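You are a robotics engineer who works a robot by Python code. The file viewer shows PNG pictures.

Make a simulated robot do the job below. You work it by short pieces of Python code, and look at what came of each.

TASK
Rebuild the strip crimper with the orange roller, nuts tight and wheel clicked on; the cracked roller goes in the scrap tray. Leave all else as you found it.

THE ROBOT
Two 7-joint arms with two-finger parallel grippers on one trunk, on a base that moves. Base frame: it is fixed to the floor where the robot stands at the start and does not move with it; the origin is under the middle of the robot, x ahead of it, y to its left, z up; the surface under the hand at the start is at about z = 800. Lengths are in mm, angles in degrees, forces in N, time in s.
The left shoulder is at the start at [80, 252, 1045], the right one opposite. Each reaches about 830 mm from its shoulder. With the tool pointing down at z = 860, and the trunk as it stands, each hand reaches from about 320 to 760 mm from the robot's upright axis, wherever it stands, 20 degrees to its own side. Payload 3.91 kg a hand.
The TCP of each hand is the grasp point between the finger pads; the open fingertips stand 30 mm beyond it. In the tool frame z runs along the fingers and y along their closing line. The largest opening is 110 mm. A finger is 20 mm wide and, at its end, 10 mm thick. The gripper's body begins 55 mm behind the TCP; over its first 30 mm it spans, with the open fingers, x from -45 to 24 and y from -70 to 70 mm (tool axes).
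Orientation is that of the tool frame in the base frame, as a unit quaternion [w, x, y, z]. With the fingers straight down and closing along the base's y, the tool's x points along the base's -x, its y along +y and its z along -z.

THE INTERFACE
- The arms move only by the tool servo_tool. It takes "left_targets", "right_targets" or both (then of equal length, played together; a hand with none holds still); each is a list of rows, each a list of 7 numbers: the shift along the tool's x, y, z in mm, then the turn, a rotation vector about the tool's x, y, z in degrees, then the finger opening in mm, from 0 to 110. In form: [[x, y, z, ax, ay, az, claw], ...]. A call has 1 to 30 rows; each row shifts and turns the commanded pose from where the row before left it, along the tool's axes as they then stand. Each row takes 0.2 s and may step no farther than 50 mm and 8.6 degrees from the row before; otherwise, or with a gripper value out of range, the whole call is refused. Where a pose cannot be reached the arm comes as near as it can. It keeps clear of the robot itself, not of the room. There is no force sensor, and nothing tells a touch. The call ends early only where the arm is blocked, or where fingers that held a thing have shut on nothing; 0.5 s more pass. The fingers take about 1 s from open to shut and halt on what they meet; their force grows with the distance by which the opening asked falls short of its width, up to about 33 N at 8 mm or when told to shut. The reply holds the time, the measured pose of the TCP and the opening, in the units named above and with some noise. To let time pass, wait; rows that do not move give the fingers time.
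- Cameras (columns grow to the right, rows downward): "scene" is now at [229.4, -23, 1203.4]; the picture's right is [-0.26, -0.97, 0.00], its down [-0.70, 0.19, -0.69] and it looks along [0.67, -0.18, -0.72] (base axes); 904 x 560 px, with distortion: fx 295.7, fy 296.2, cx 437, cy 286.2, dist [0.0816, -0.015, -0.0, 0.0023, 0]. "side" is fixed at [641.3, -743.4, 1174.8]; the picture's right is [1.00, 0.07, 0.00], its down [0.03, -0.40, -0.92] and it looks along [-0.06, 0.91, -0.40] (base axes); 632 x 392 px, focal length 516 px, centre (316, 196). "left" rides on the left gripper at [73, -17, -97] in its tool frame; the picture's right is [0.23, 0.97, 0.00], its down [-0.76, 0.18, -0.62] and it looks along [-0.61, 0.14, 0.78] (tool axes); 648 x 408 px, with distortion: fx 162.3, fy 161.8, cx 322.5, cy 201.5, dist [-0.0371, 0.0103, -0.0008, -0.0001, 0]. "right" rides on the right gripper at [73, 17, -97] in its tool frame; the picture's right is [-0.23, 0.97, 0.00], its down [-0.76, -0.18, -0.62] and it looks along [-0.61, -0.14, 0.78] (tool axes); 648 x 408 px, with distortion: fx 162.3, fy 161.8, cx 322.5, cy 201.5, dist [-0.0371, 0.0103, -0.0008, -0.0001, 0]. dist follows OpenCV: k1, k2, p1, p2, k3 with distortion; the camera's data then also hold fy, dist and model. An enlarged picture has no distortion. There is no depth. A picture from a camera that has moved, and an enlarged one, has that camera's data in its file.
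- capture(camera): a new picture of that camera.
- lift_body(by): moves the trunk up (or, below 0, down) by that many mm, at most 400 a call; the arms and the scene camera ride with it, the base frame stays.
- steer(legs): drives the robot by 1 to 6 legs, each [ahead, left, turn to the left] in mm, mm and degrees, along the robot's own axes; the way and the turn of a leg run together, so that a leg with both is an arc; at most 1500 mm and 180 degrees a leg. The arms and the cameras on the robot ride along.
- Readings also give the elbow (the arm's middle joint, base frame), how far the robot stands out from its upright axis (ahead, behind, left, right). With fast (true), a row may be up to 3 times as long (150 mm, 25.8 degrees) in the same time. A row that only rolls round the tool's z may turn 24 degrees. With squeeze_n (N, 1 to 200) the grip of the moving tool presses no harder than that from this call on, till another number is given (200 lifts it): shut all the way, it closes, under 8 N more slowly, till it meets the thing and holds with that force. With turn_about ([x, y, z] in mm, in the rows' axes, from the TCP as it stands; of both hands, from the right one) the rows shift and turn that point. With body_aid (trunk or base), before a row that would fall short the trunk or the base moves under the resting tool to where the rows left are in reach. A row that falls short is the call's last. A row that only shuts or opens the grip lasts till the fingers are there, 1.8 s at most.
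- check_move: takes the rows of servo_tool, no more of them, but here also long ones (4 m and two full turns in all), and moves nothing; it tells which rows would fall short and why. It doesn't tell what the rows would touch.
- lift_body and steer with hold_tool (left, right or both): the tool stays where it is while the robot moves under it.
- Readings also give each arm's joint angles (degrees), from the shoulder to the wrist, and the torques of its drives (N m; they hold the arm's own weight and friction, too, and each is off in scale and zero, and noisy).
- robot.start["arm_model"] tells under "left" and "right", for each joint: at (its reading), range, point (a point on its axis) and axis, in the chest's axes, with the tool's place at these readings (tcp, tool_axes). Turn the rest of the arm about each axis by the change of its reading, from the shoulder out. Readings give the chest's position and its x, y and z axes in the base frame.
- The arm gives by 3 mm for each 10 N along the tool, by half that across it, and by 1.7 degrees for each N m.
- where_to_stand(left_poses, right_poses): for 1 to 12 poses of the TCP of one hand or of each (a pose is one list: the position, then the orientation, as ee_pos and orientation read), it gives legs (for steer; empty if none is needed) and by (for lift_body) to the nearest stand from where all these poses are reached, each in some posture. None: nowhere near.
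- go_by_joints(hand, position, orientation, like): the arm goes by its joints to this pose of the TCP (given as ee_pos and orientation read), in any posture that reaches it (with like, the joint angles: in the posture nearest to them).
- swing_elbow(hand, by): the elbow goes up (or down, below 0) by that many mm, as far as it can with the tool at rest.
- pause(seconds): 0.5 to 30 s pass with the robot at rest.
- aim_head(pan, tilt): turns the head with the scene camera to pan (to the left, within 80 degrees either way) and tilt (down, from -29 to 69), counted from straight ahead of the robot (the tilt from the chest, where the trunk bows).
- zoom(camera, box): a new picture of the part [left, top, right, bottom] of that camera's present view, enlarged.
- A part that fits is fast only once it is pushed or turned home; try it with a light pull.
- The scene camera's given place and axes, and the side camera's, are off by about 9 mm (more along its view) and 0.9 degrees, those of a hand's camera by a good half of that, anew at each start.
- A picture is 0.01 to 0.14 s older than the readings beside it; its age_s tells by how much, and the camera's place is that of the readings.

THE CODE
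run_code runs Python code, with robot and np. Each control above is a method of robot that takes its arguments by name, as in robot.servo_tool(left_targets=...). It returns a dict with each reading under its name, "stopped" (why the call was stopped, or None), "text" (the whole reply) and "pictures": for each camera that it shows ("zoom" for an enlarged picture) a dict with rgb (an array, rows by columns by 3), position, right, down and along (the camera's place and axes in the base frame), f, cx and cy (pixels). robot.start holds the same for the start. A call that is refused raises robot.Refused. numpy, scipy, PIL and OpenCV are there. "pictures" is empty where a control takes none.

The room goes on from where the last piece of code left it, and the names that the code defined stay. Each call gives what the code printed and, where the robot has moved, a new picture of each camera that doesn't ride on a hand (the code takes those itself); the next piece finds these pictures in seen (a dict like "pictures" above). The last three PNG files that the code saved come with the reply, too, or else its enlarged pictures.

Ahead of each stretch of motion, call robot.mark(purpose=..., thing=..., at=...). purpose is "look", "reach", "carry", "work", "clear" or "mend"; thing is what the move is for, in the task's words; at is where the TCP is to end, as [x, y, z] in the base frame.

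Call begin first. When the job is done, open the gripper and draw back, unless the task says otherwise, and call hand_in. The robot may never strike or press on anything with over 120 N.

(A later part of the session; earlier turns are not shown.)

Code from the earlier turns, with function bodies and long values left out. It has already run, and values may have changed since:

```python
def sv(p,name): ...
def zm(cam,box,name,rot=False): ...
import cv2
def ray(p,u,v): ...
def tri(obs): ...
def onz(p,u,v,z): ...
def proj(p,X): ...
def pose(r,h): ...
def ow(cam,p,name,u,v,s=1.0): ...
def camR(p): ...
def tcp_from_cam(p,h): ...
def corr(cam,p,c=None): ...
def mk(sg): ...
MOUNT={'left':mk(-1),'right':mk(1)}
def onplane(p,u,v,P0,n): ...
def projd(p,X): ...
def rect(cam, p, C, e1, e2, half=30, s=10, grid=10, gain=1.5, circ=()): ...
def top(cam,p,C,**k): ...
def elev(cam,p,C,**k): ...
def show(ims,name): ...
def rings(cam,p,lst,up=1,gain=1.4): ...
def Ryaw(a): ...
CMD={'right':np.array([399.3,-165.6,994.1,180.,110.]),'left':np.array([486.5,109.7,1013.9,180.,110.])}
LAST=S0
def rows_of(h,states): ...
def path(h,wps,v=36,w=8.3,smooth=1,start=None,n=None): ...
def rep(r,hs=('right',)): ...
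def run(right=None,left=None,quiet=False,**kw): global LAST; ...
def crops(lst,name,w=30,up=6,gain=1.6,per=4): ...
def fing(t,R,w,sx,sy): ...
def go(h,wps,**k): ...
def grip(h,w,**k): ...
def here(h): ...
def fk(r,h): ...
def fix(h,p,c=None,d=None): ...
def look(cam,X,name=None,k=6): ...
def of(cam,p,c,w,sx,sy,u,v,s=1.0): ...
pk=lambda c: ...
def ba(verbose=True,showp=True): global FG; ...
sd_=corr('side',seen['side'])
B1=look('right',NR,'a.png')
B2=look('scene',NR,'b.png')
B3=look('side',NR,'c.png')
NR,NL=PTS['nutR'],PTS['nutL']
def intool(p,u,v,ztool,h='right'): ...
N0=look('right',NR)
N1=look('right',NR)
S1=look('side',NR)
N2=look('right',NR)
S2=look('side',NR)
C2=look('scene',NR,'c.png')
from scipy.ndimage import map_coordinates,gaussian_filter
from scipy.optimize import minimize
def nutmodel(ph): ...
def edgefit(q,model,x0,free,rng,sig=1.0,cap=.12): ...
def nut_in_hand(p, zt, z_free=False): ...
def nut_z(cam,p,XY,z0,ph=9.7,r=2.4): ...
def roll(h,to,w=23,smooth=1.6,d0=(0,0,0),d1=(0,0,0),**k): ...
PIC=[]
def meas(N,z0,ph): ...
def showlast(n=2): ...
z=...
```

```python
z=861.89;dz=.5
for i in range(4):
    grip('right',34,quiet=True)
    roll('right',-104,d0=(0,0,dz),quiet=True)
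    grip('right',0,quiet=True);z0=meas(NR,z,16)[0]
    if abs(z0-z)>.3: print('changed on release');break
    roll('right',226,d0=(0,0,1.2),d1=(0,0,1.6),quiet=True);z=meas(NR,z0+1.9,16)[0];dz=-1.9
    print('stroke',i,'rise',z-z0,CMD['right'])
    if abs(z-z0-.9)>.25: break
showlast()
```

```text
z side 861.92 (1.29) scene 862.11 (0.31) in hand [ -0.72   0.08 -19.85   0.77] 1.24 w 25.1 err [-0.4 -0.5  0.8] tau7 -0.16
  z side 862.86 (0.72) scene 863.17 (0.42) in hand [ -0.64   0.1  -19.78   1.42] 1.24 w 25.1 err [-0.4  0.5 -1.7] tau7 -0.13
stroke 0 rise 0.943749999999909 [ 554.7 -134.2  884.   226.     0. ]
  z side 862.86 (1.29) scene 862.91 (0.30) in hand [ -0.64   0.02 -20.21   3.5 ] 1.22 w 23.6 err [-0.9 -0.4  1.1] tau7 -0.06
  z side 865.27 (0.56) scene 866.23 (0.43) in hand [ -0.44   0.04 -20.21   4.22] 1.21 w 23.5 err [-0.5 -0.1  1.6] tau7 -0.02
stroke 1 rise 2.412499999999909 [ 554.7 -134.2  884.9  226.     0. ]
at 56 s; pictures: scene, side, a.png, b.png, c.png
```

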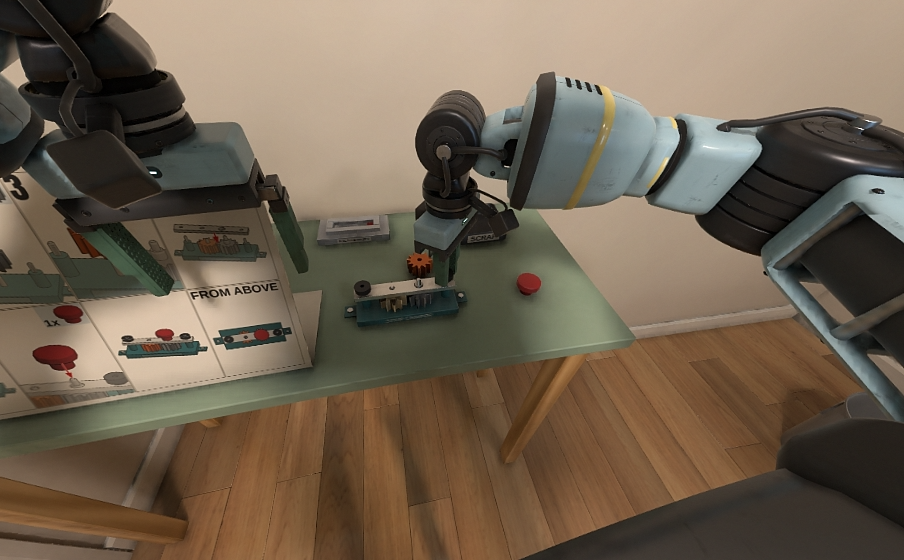

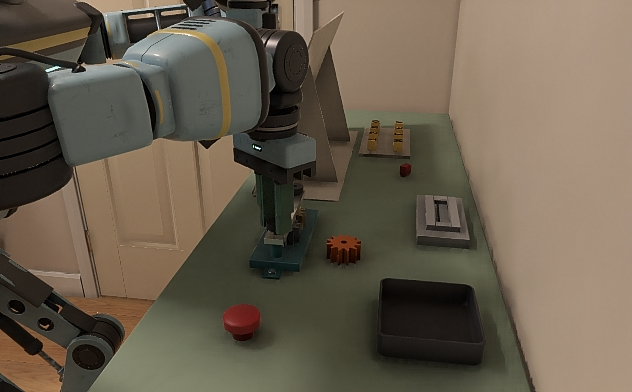

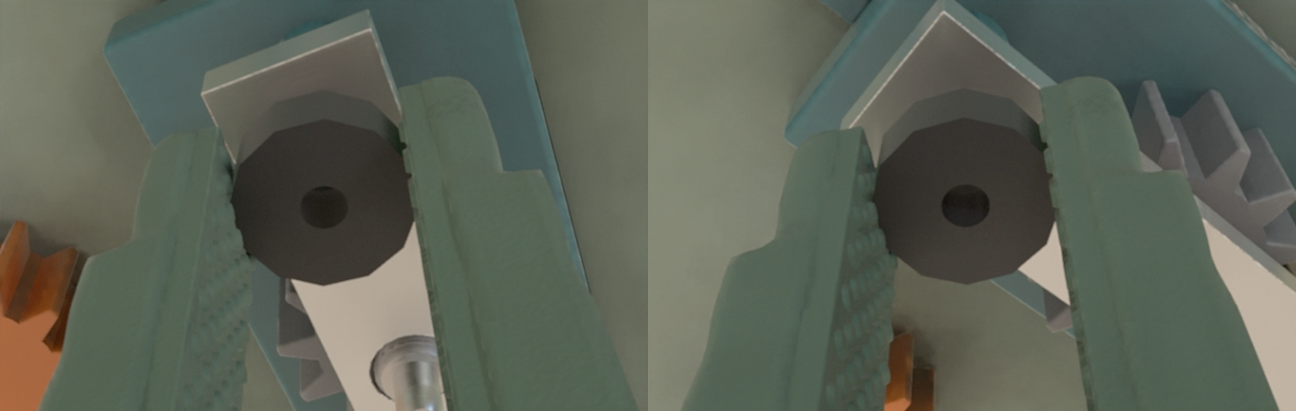

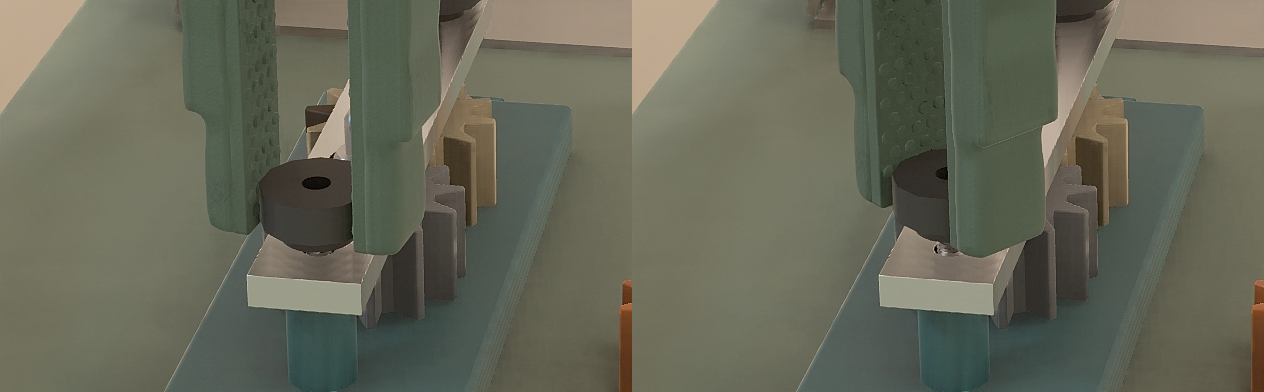

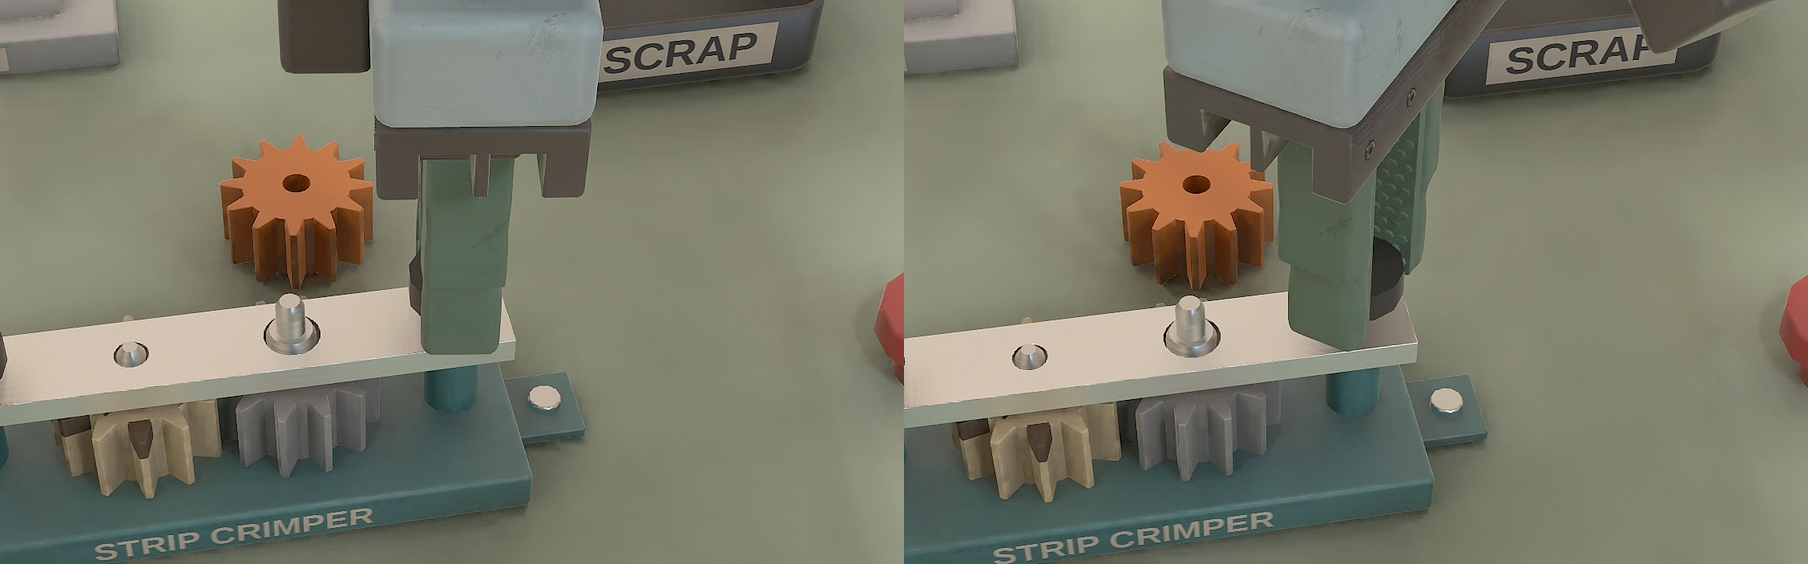

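```python
def both(R_,L_,**k):
    n=max(len(R_),len(L_));R_=R_+[R_[-1]]*(n-len(R_));L_=L_+[L_[-1]]*(n-len(L_))
    print(n,robot.check_move(right_targets=rows_of('right',R_),left_targets=rows_of('left',L_))['text'])
    return run(right=R_,left=L_,**k)
YB=270+np.degrees(np.arctan2(-(NL-NR)[0],(NL-NR)[1]));print(YB)
PR=np.array([505,-215,833.0,106.])
LW=np.array([420,170,960.,YB])
robot.mark(purpose='carry',thing='right nut',at=PR[:3].tolist())
R_=path('right',[(554.7,-134.2,898,220,0),(545,-155,908,190,0),(505,-215,890,130,0),(505,-215,842,106,0),(*PR,0)],v=[7,25,30,20,5])
L_=path('left',[(*LW,46)],n=len(R_))
both(R_,L_)
A1=look('side',[505,-215,815],'a.png');A2=look('right',[505,-215,813],'b.png');print(nut_in_hand(A2,20.2,True))
print(edgefit(corr('side',A1),nutmodel,[505,-215,813.7,20],[0,2],[2,2.4]))
ph=np.radians(-19.6);X=onplane(sd_,327,220,np.array([535,-285,900.]),np.array([-np.sin(ph),np.cos(ph),0]));print('cam outer',np.linalg.norm(X[:2]-[535,-285]),X[2]-842)
A4=look('side',NR,'c.png')
```

```text
264.5626749735648
19 every row is in reach
right t 59.6 cmd [ 505. -215.  833.  106.    0.] err [ 0.5 -0.6  2. ] rot [0.07 0.09 0.17] w 23.5 stop None
    q [124.1, 45.9, -94.8, 107.4, -90.6, 85.9, -44.7] tau [15.14, -2.99, 9.28, 0.35, -0.11, -0.24, -0.05]
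left t 59.6 cmd [420.   170.   960.   264.56  46.  ] err [-0.4 -0.8  0. ] rot [-0.01 -0.16 -0.08] w 46.0 stop None
    q [137.0, 44.2, -86.2, 121.7, -74.6, 96.1, -16.9] tau [15.98, 1.19, 8.51, -2.22, 0.34, 0.17, -0.2]
(array([ -0.33,   0.04, -20.02,   3.13]), np.float64(1.09))
(array([ 504.7 , -215.  ,  813.64,   20.  ]), np.float64(1.59))
cam outer 101.17308917676414 120.29226589913003
at 60 s; pictures: scene, side, a.png, b.png, c.png
```

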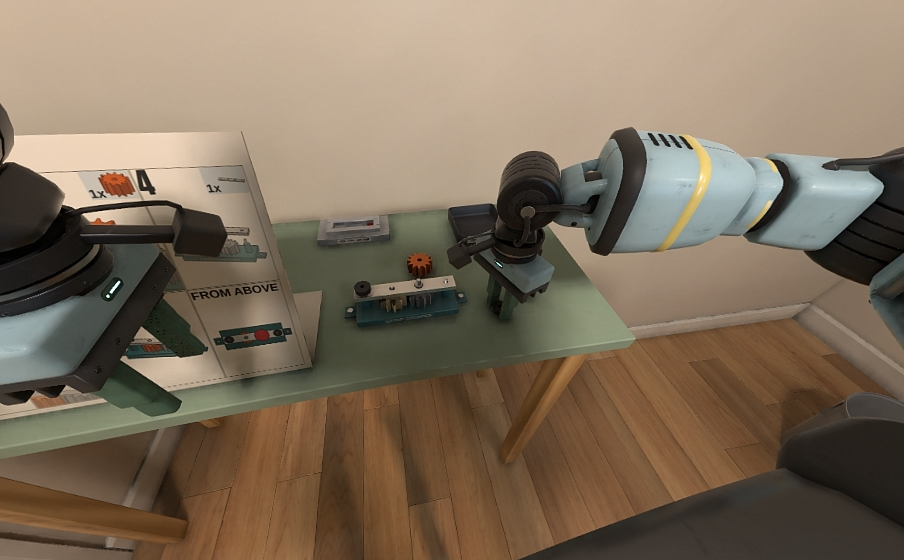

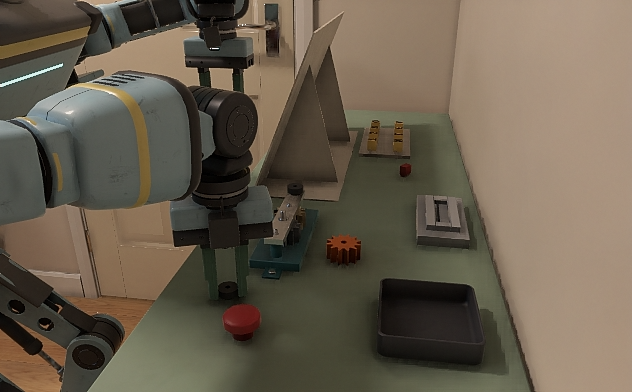

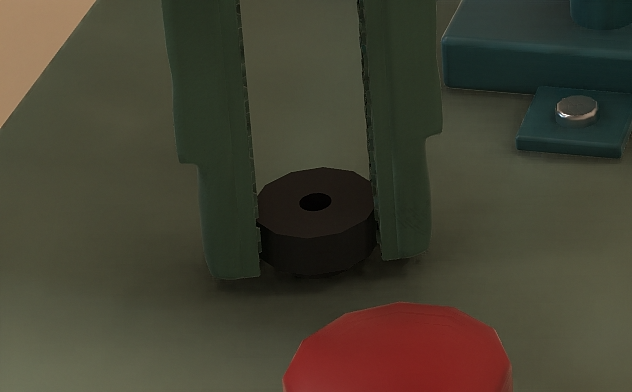

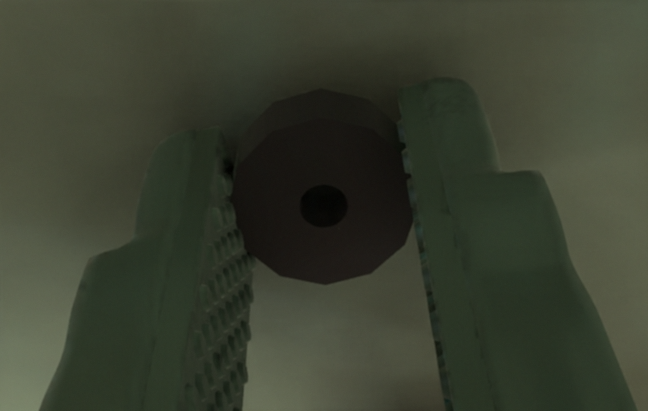

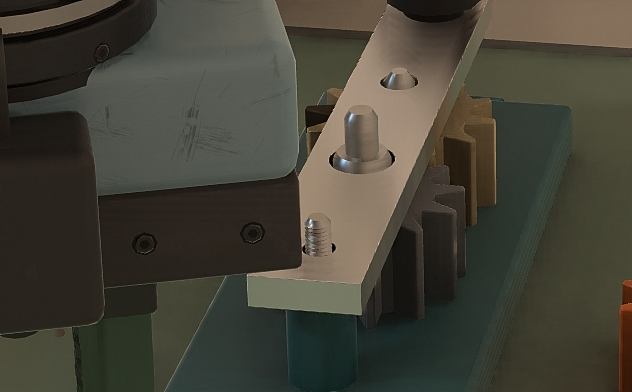

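```python
sc=corr('scene',seen['scene']);sd_=corr('side',seen['side'])
ax=(NL-NR);ax[2]=0;ax/=np.linalg.norm(ax);ex=np.array([ax[1],-ax[0],0])
for a,b in(((242,131),(343,13)),((311,367),(252,194))):
    X,e=tri([(sc,*a),(sd_,*b)]);print(X,e,'rel',(X-NL)@ex,(X-NL)@ax)
print('stud top',onplane(corr('side',A4),317,215,NR,np.array([0,1,0.])))
robot.mark(purpose='clear',thing='right nut',at=[505,-215,870])
grip('right',36,quiet=True)
robot.mark(purpose='reach',thing='left nut',at=[NL[0],NL[1],879])
go('right',[(505,-215,860,100,36),(510,-195,905,70,38),(560,-25,908,-62,38),(NL[0],NL[1],903,-80.3,38),(NL[0],NL[1],893,-80.3,38)],v=[18,30,30,25,8])
B1=look('right',NL,'a.png');print(nut_in_hand(B1,893-859.3,True))
B2=look('scene',[580,40,1000],'b.png',k=2.5)
```

```text
[ 630.14   88.24 1091.  ] [19.9, 19.9] rel 54.21617043894384 92.80413749183815
[479.72  92.06 803.46] [0.1, 0.1] rel -95.88616717857141 82.35586616140262
stud top [ 554.5  -134.07  854.67]
right t 65.7 cmd [567.37   0.99 893.   -80.3   38.  ] err [ 0.13  0.01 -0.6 ] rot [ 0.    0.   -0.04] w 36.5 stop None
    q [132.6, 7.2, -97.7, 72.9, -79.1, 86.5, 145.1] tau [18.55, -1.86, 8.66, -1.84, -0.1, -0.22, -0.09]
(array([ -0.31,  -0.01, -33.54,   0.49]), np.float64(1.13))
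at 66 s; pictures: scene, side, a.png, b.png
```

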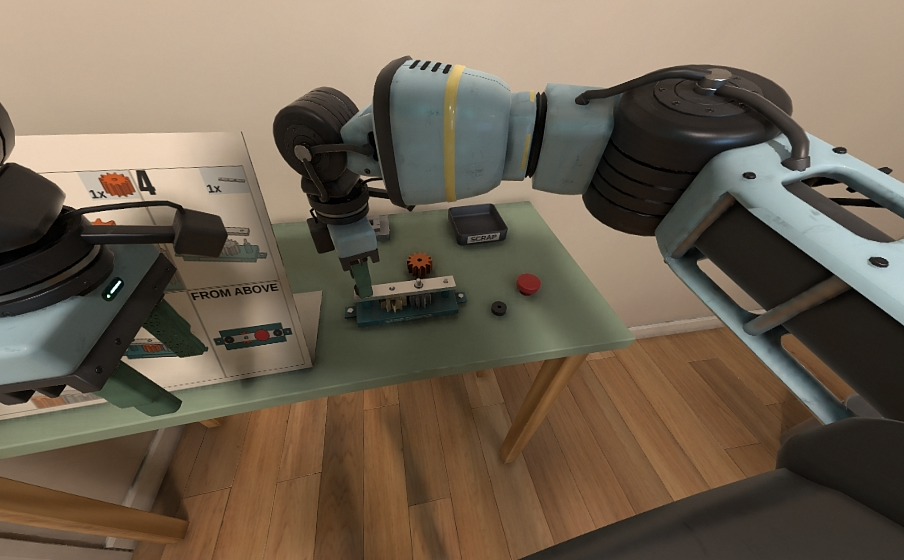

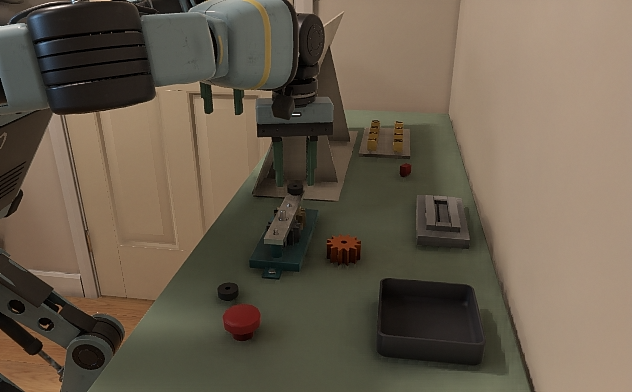

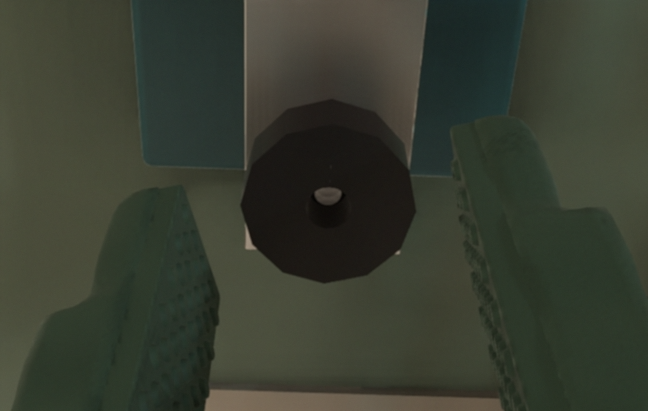

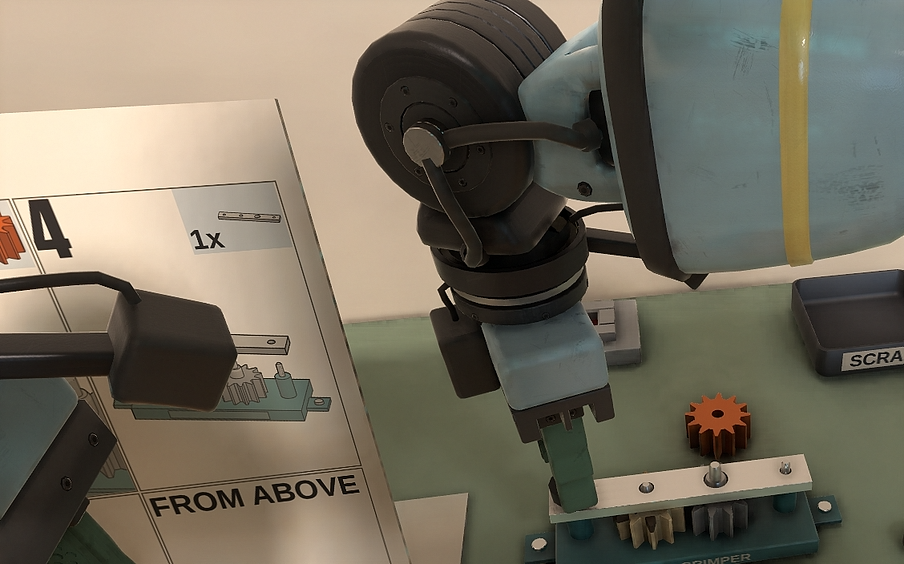

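```python
B0=np.array([479.7,92.1,803.5]);BT=onplane(sc,242,131,B0,ax);print(BT,proj(sd_,BT),(BT-NL)@ex)
u=(BT-B0)/np.linalg.norm(BT-B0);nb=np.cross(ax,u);print(u,nb)
def dboard(X):
    d=X-B0;s=d@u;l=d@ax;n=d@nb
    return np.sqrt(np.maximum(0,np.maximum(-s,s-np.linalg.norm(BT-B0)))**2+np.maximum(0,-l)**2+np.maximum(0,np.maximum(-n,n-5))**2)
import itertools
cm,cR=MOUNT['right']
box=np.array([cm+cR@[a,b,c] for a in np.linspace(-17,17,5) for b in np.linspace(-17,17,5) for c in np.linspace(-28,3,5)])
print('radius',np.linalg.norm(box[:,:2],axis=1).max(),box[:,2].min(),box[:,2].max())
body=np.array([[a,b,c] for a in(-24,24) for b in(-57,57) for c in np.linspace(-110,-55,8)])
for y in(21,36,51,60,66,81): print(y,dboard(np.array([NL[0],NL[1],884])+box@Ryaw(y).T).min().round(1),dboard(np.array([NL[0],NL[1],884])+body@Ryaw(y).T).min().round(1))
# overlay of the camera box on the left hand as a check of its size
cm,cR=MOUNT['left'];bl=np.array([cm+cR@[a,b,c] for a in(-17,17) for b in(-17,17) for c in(-28,3)])
im=B2['rgb'].copy()
for uv in proj(corr('scene',B2),CMD['left'][:3]+bl@Ryaw(CMD['left'][3]).T): cv2.circle(im,(int(uv[0]),int(uv[1])),3,(0,255,0),-1)
show([im],'a.png')
```

```text
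[ 601.45   80.51 1079.41] [320.05  34.47] 26.384835628109744
[ 0.4  -0.04  0.91] [ 0.91 -0.09 -0.41]
radius 107.05778722074953 -129.49481468824146 -84.06676153813333
21 77.2 20.8
36 61.5 23.8
51 42.5 30.9
60 30.9 37.3
66 23.2 42.6
81 3.9 57.7
at 66 s; pictures: a.png
```

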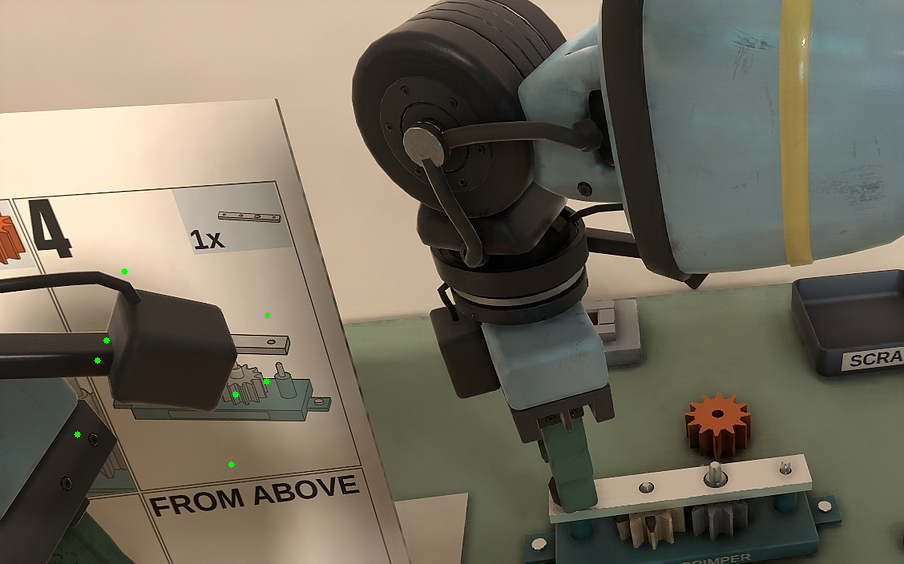

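```python
go('right',[(567.4,1.1,878.8,-80.3,35)],v=9)
grip('right',0,quiet=True);zL0=meas(NL,859.3,9.7)
robot.mark(purpose='work',thing='left nut',at=[567.4,1.1,879])
roll('right',60,w=18,smooth=2.5);m=meas(NL,859.7,0)
print(zL0);showlast()
```

```text
right t 66.8 cmd [567.4   1.1 878.8 -80.3  35. ] err [ 0.5 -1.3  1. ] rot [ 0.09 -0.07 -0.04] w 36.5 stop None
    q [131.4, 7.2, -98.4, 72.9, -80.0, 85.4, 145.0] tau [18.03, -2.56, 8.44, -1.66, -0.03, -0.13, -0.05]
  z side 859.52 (1.48) scene 859.50 (0.21) in hand [ -0.48  -0.   -19.85   2.37] 1.0 w 23.9 err [-1.6  0.3  0.9] tau7 -0.14
right t 70.1 cmd [567.4   1.1 878.8  60.    0. ] err [-1.2 -0.3  0.1] rot [ 0.16 -0.04  0.1 ] w 23.3 stop None
    q [128.8, 7.6, -93.8, 73.4, -83.9, 88.4, 5.5] tau [17.81, -1.44, 8.0, -0.76, -0.35, 0.64, -0.08]
  z side 859.91 (1.10) scene 859.63 (0.48) in hand [  0.12  -0.01 -19.8   -4.81] 1.0 w 23.3 err [-1.2 -0.3  0.1] tau7 -0.08
(np.float64(859.5249999999999), np.float64(859.4999999999999), array([ -0.48,  -0.  , -19.85,   2.37]))
at 70 s; pictures: scene, side, a.png, b.png, c.png
```

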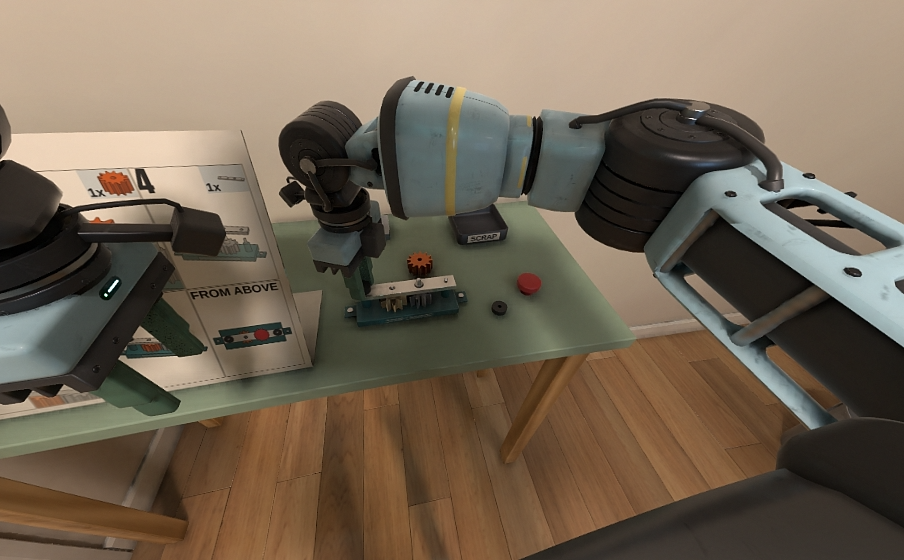

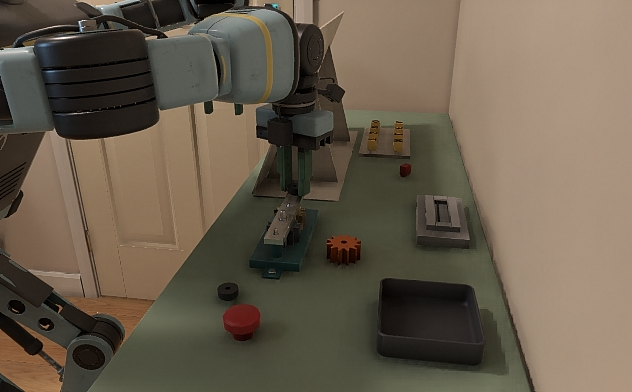

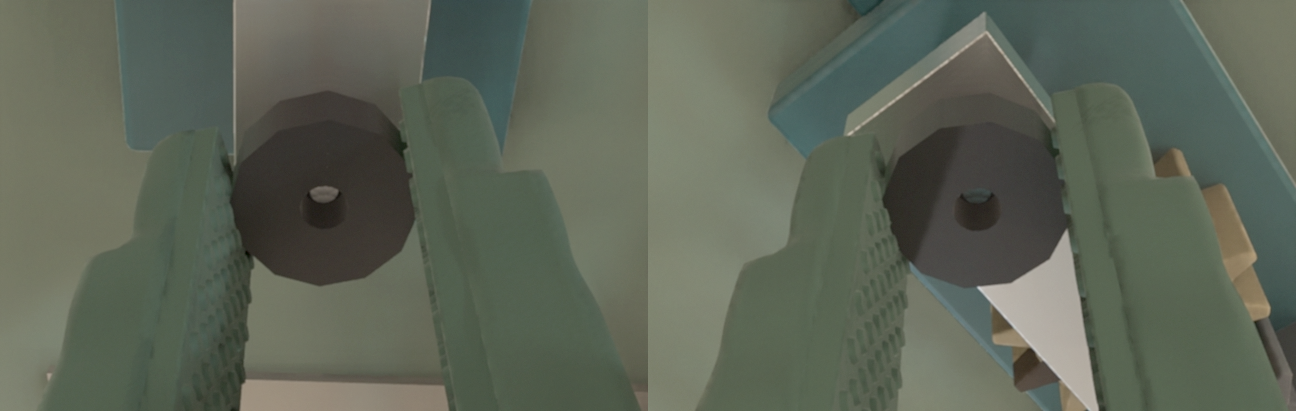

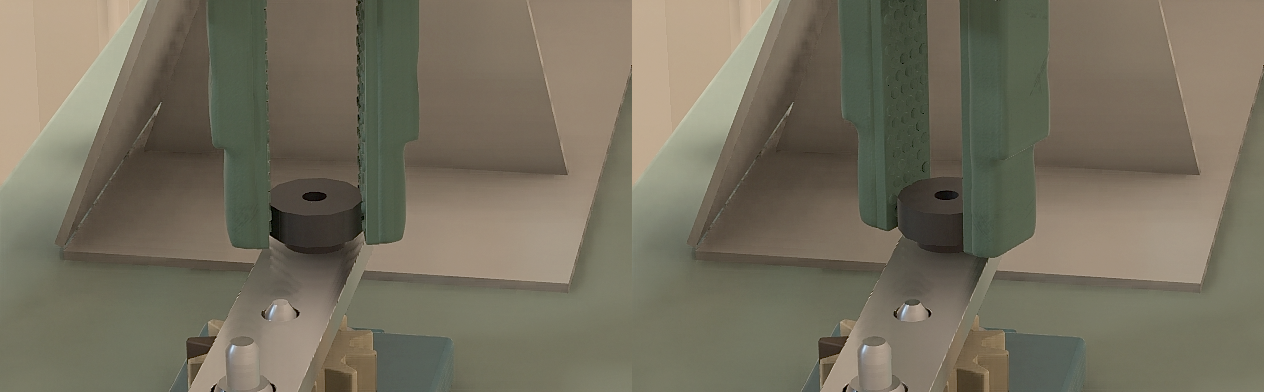

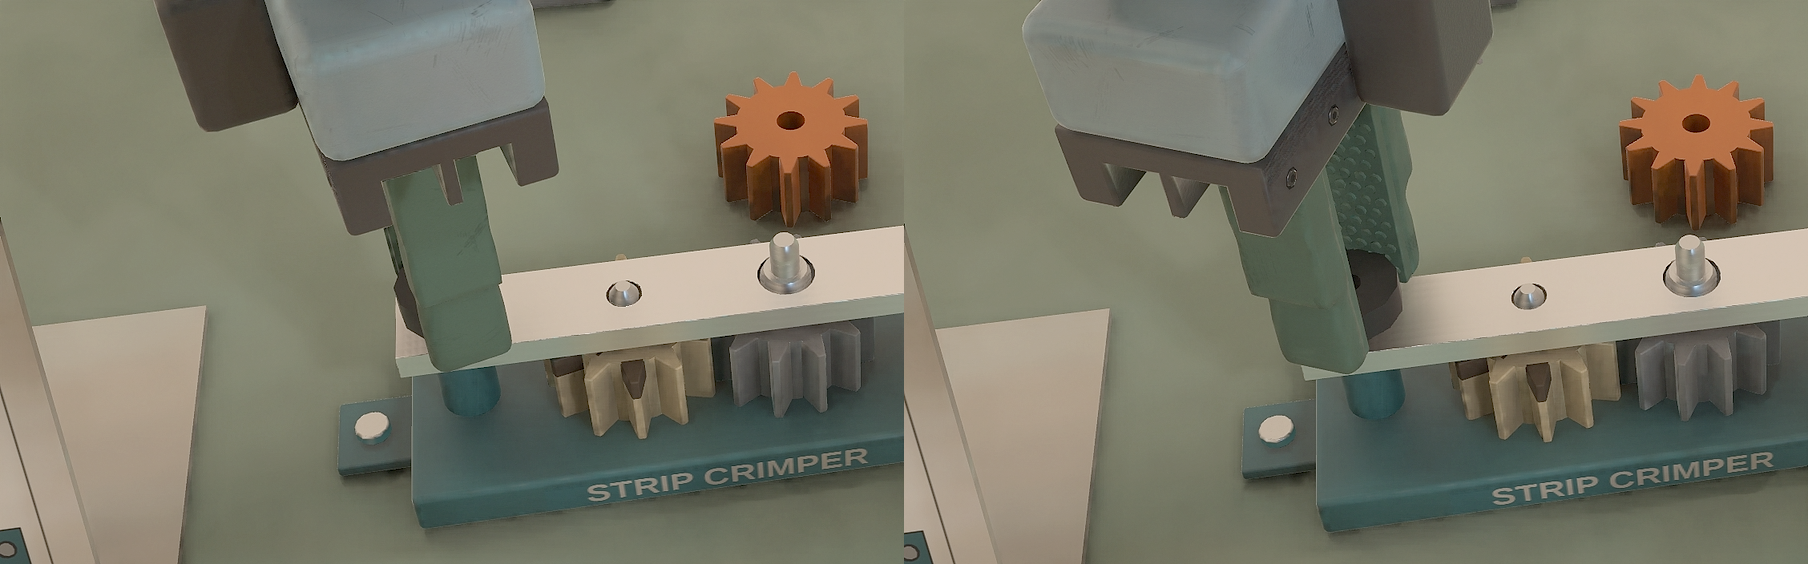

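```python
z=859.91;dz=.3
for i in range(11):
    grip('right',34,quiet=True)
    roll('right',-96,d0=(0,0,dz),quiet=True)
    grip('right',0,quiet=True)
    pull=z-859.52>3.25
    if pull: roll('right',57,d0=(0,0,1.0),d1=(0,0,1.4),quiet=True);dz=-2.0
    else: roll('right',57,quiet=True);dz=.42
    z1=meas(NL,z+(1.7 if pull else .42),-2)[0];print(i,'rise %.2f total %.2f'%(z1-z,z1-859.52));d=z1-z;z=z1
    if abs(d-.42)>.25: break
print(CMD['right']);showlast()
```

```text
z side 860.32 (1.07) scene 860.07 (0.69) in hand [ -0.46   0.07 -19.97   0.88] 1.14 w 25.0 err [-0.3  0.2  1.7] tau7 -0.18
0 rise 0.41 total 0.80
  z side 860.75 (1.08) scene 860.42 (0.62) in hand [ -0.87   0.05 -20.     4.82] 1.12 w 23.4 err [-0.2   0.9   1.58] tau7 -0.15
1 rise 0.43 total 1.23
  z side 861.17 (1.09) scene 860.92 (0.68) in hand [ -0.54   0.06 -19.98   7.36] 1.16 w 24.7 err [-0.2   0.4   1.26] tau7 -0.19
2 rise 0.42 total 1.65
  z side 861.62 (1.06) scene 861.39 (0.65) in hand [ -0.37   0.06 -19.8    9.35] 1.21 w 24.4 err [-0.4   0.8   1.74] tau7 -0.17
3 rise 0.45 total 2.10
  z side 862.02 (1.02) scene 861.70 (0.67) in hand [ -0.38   0.   -19.68  12.21] 1.18 w 23.6 err [-0.1   0.6   1.82] tau7 -0.07
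4 rise 0.40 total 2.50
  z side 862.44 (1.05) scene 862.20 (0.72) in hand [ -0.59   0.04 -20.03 -13.27] 1.26 w 24.7 err [0.7 1.5 1.6] tau7 -0.13
5 rise 0.42 total 2.92
  z side 862.86 (1.01) scene 862.62 (0.65) in hand [ -0.63   0.08 -19.52  -8.58] 1.16 w 23.2 err [0.   1.4  1.28] tau7 -0.12
6 rise 0.42 total 3.34
  z side 863.32 (1.06) scene 863.01 (0.66) in hand [ -0.52   0.1  -20.1   -5.62] 1.29 w 24.6 err [ 0.3   1.1  -1.04] tau7 -0.16
7 rise 0.46 total 3.80
  z side 865.42 (0.98) scene 865.25 (0.71) in hand [ -0.95  -0.01 -19.51  -2.15] 1.25 w 24.4 err [-0.2   0.3   0.26] tau7 -0.03
8 rise 2.11 total 5.90
[567.4    1.1  884.84  57.     0.  ]
at 124 s; pictures: scene, side, a.png, b.png, c.png
```

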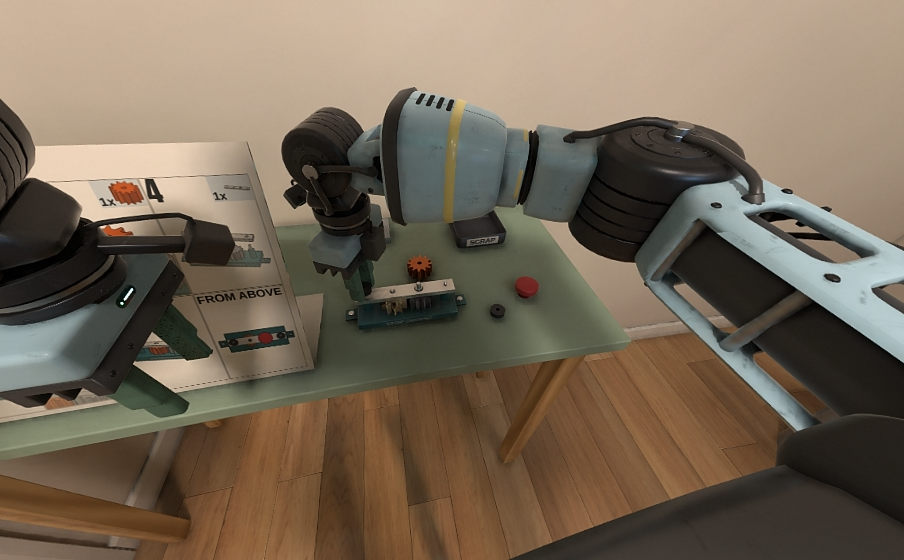

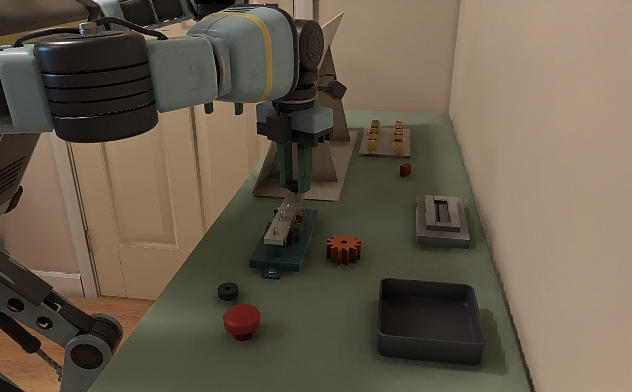

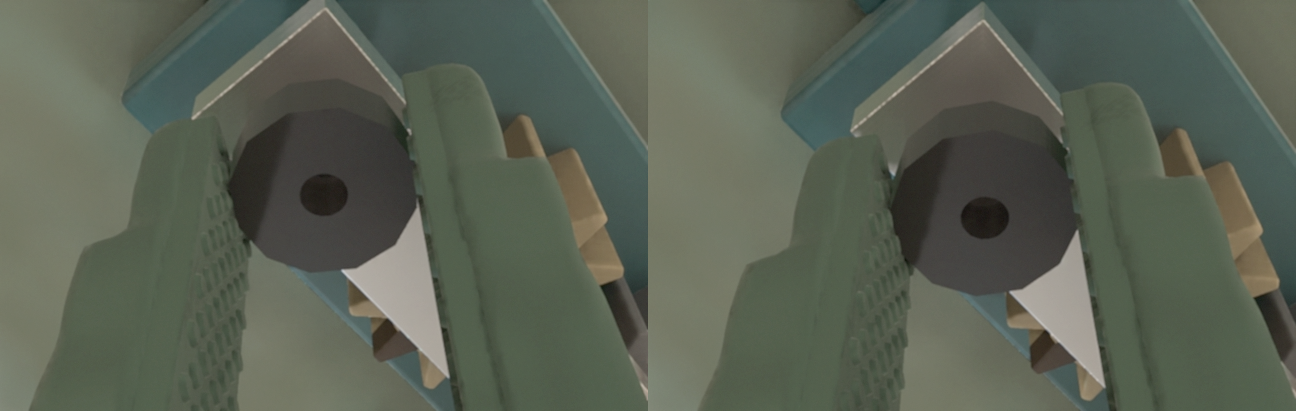

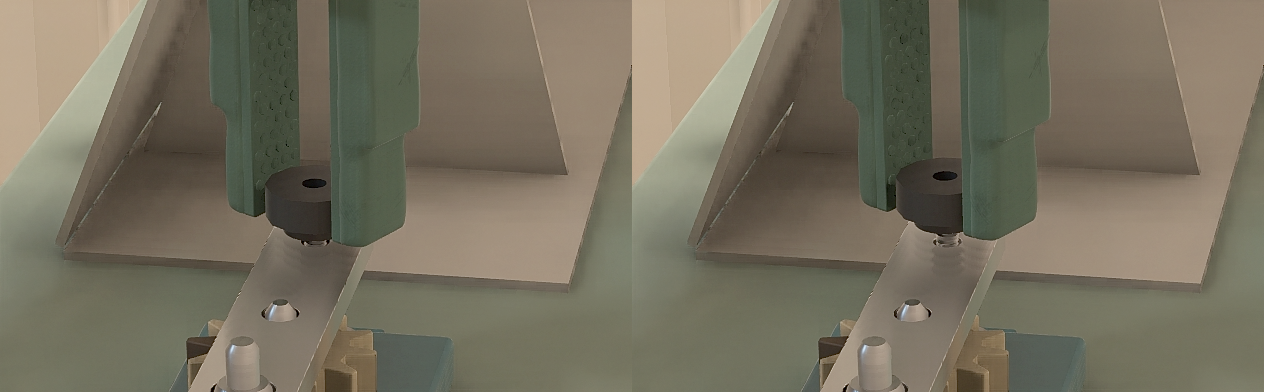

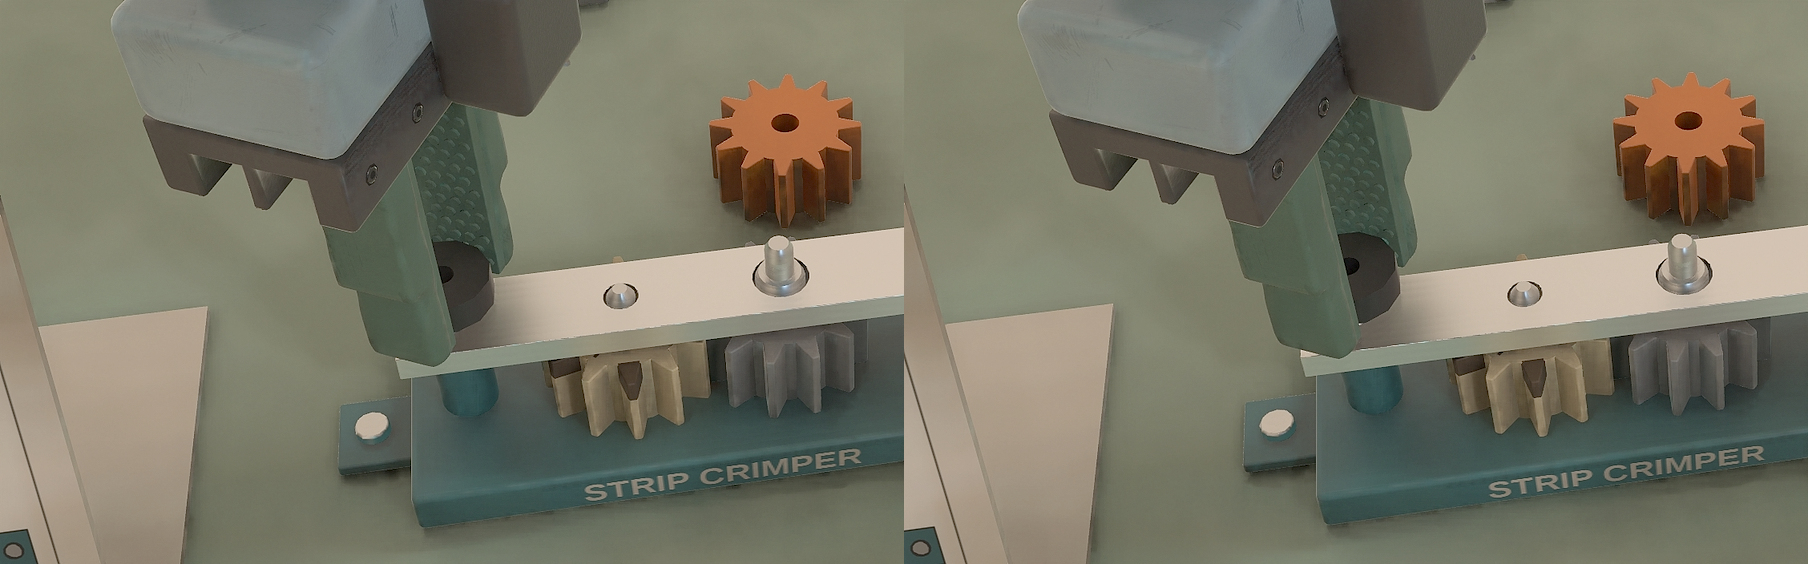

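```python
PL=np.array([610,-275,832.3,57.])
robot.mark(purpose='carry',thing='left nut',at=PL[:3].tolist())
go('right',[(567.4,1.1,898,57,0),(575,-20,912,57,0),(607,-250,900,57,0),(610,-275,875,57,0),(610,-275,841,57,0),(*PL,0)],v=[7,25,42,30,20,5])
A1=look('side',[610,-275,815],'a.png');A2=look('right',[610,-275,813]);print(nut_in_hand(A2,19.6,True))
print(edgefit(corr('side',A1),nutmodel,[610,-275.8,813.7,25],[0,2],[2,2.4]))
REFs=look('side',(NR+NL)/2-[0,0,15],'b.png',k=5);REFc=look('scene',(NR+NL)/2-[0,0,15],'c.png')
rep(LAST,['left']);print(LAST['chest position'],LAST['left_elbow'])
```

```text
right t 126.9 cmd [ 610.  -275.   832.3   57.     0. ] err [-0.7 -0.9  0.9] rot [-0.2  -0.11 -0.03] w 24.4 stop None
    q [122.1, 40.2, -94.1, 78.9, -89.9, 85.5, -18.2] tau [17.31, -2.34, 9.02, 0.54, -0.06, -0.31, -0.01]
(array([ -0.9 ,  -0.03, -19.37,  -3.08]), np.float64(1.16))
(array([ 609.36, -275.8 ,  812.4 ,   25.  ]), np.float64(1.15))
left t 126.9 cmd [420.   170.   960.   264.56  46.  ] err [ 1.2 -0.9 -1.2] rot [-0.01 -0.16 -0.08] w 46.0 stop None
    q [136.6, 44.4, -87.7, 121.8, -75.4, 94.8, -17.3] tau [16.36, 0.45, 8.62, -2.4, 0.39, 0.18, -0.17]
[61.5, -0.7, 1063.8] [328.8, 465.8, 1114.1]
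at 127 s; pictures: scene, side, a.png, b.png, c.png
```

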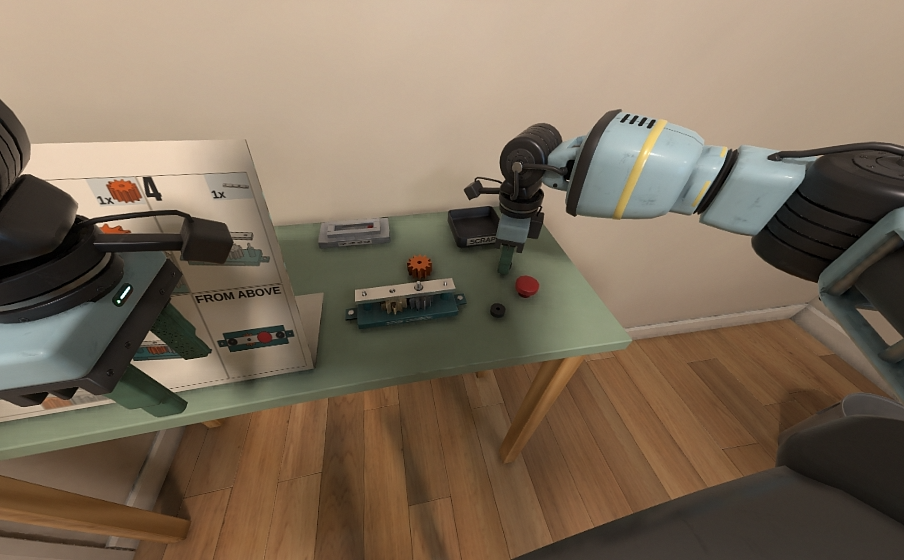

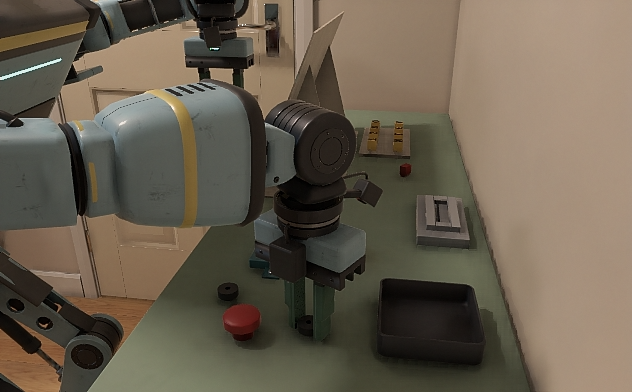

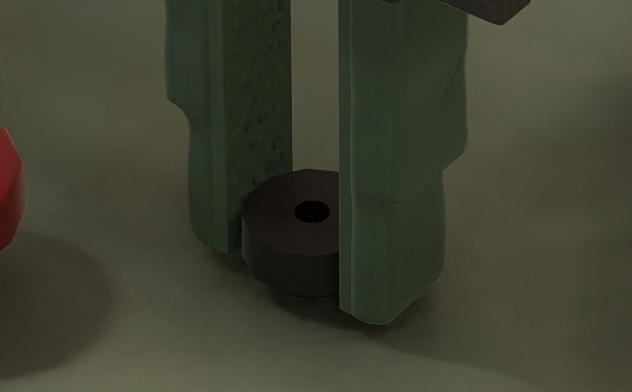

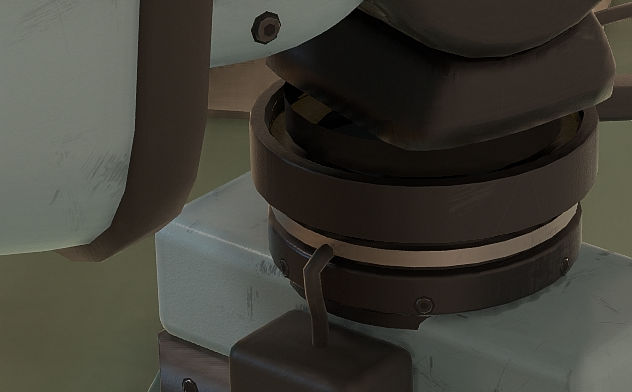

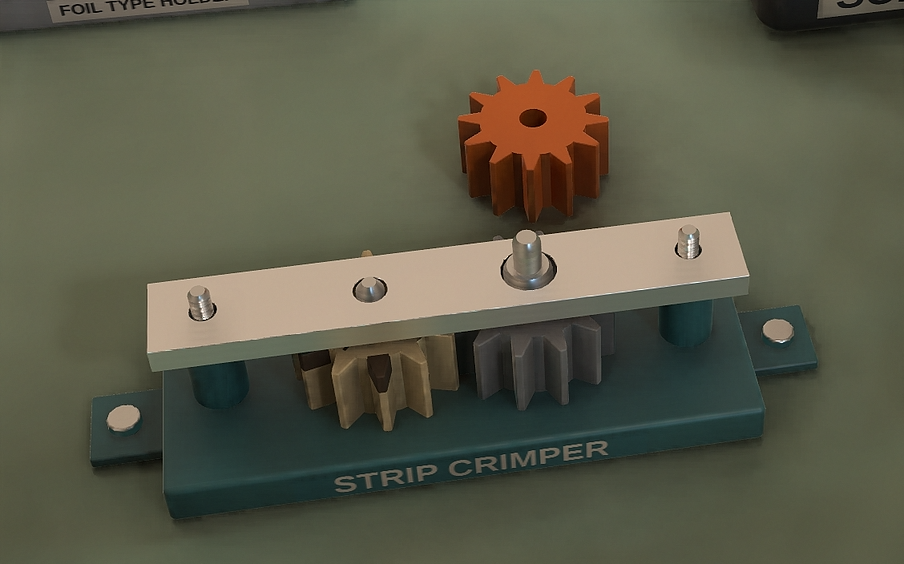

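```python
C=(NR+NL)/2
robot.mark(purpose='clear',thing='left nut',at=[610,-275,895])
grip('right',36,quiet=True)
robot.mark(purpose='reach',thing='bar of the strip crimper',at=[C[0],C[1],868])
L_=path('left',[(445,20,935,YB,44),(530,-62,912,YB,42),(C[0],C[1],903,YB,42),(C[0],C[1],884,YB,42)],v=[40,32,20,10])
R_=path('right',[(610,-275,860,57,36),(610,-275,895,64,62)],v=[14,14])
both(R_,L_)
E1=look('left',[C[0],C[1],846],'a.png',k=2.5);E2=look('scene',C-[0,0,15],'b.png');print(LAST['left_elbow'])
```

```text
13 every row is in reach
right t 130.4 cmd [ 610. -275.  895.   64.   62.] err [-0.8 -0.6  1.6] rot [-0.29 -0.18  0.01] w 62.0 stop None
    q [128.3, 40.4, -91.2, 79.4, -86.9, 92.7, -25.0] tau [17.19, -2.8, 9.23, -0.35, -0.02, -0.2, -0.04]
left t 130.4 cmd [560.95 -66.54 884.   264.56  42.  ] err [-0.15  1.24 -0.3 ] rot [0.17 0.15 0.01] w 42.6 stop None
    q [128.3, -3.4, -93.1, 62.8, -83.9, 89.6, -29.5] tau [21.93, 3.2, 8.45, -1.25, 0.32, 0.07, -0.12]
[404.5, 203.1, 1074.1]
at 130 s; pictures: scene, side, a.png, b.png
```

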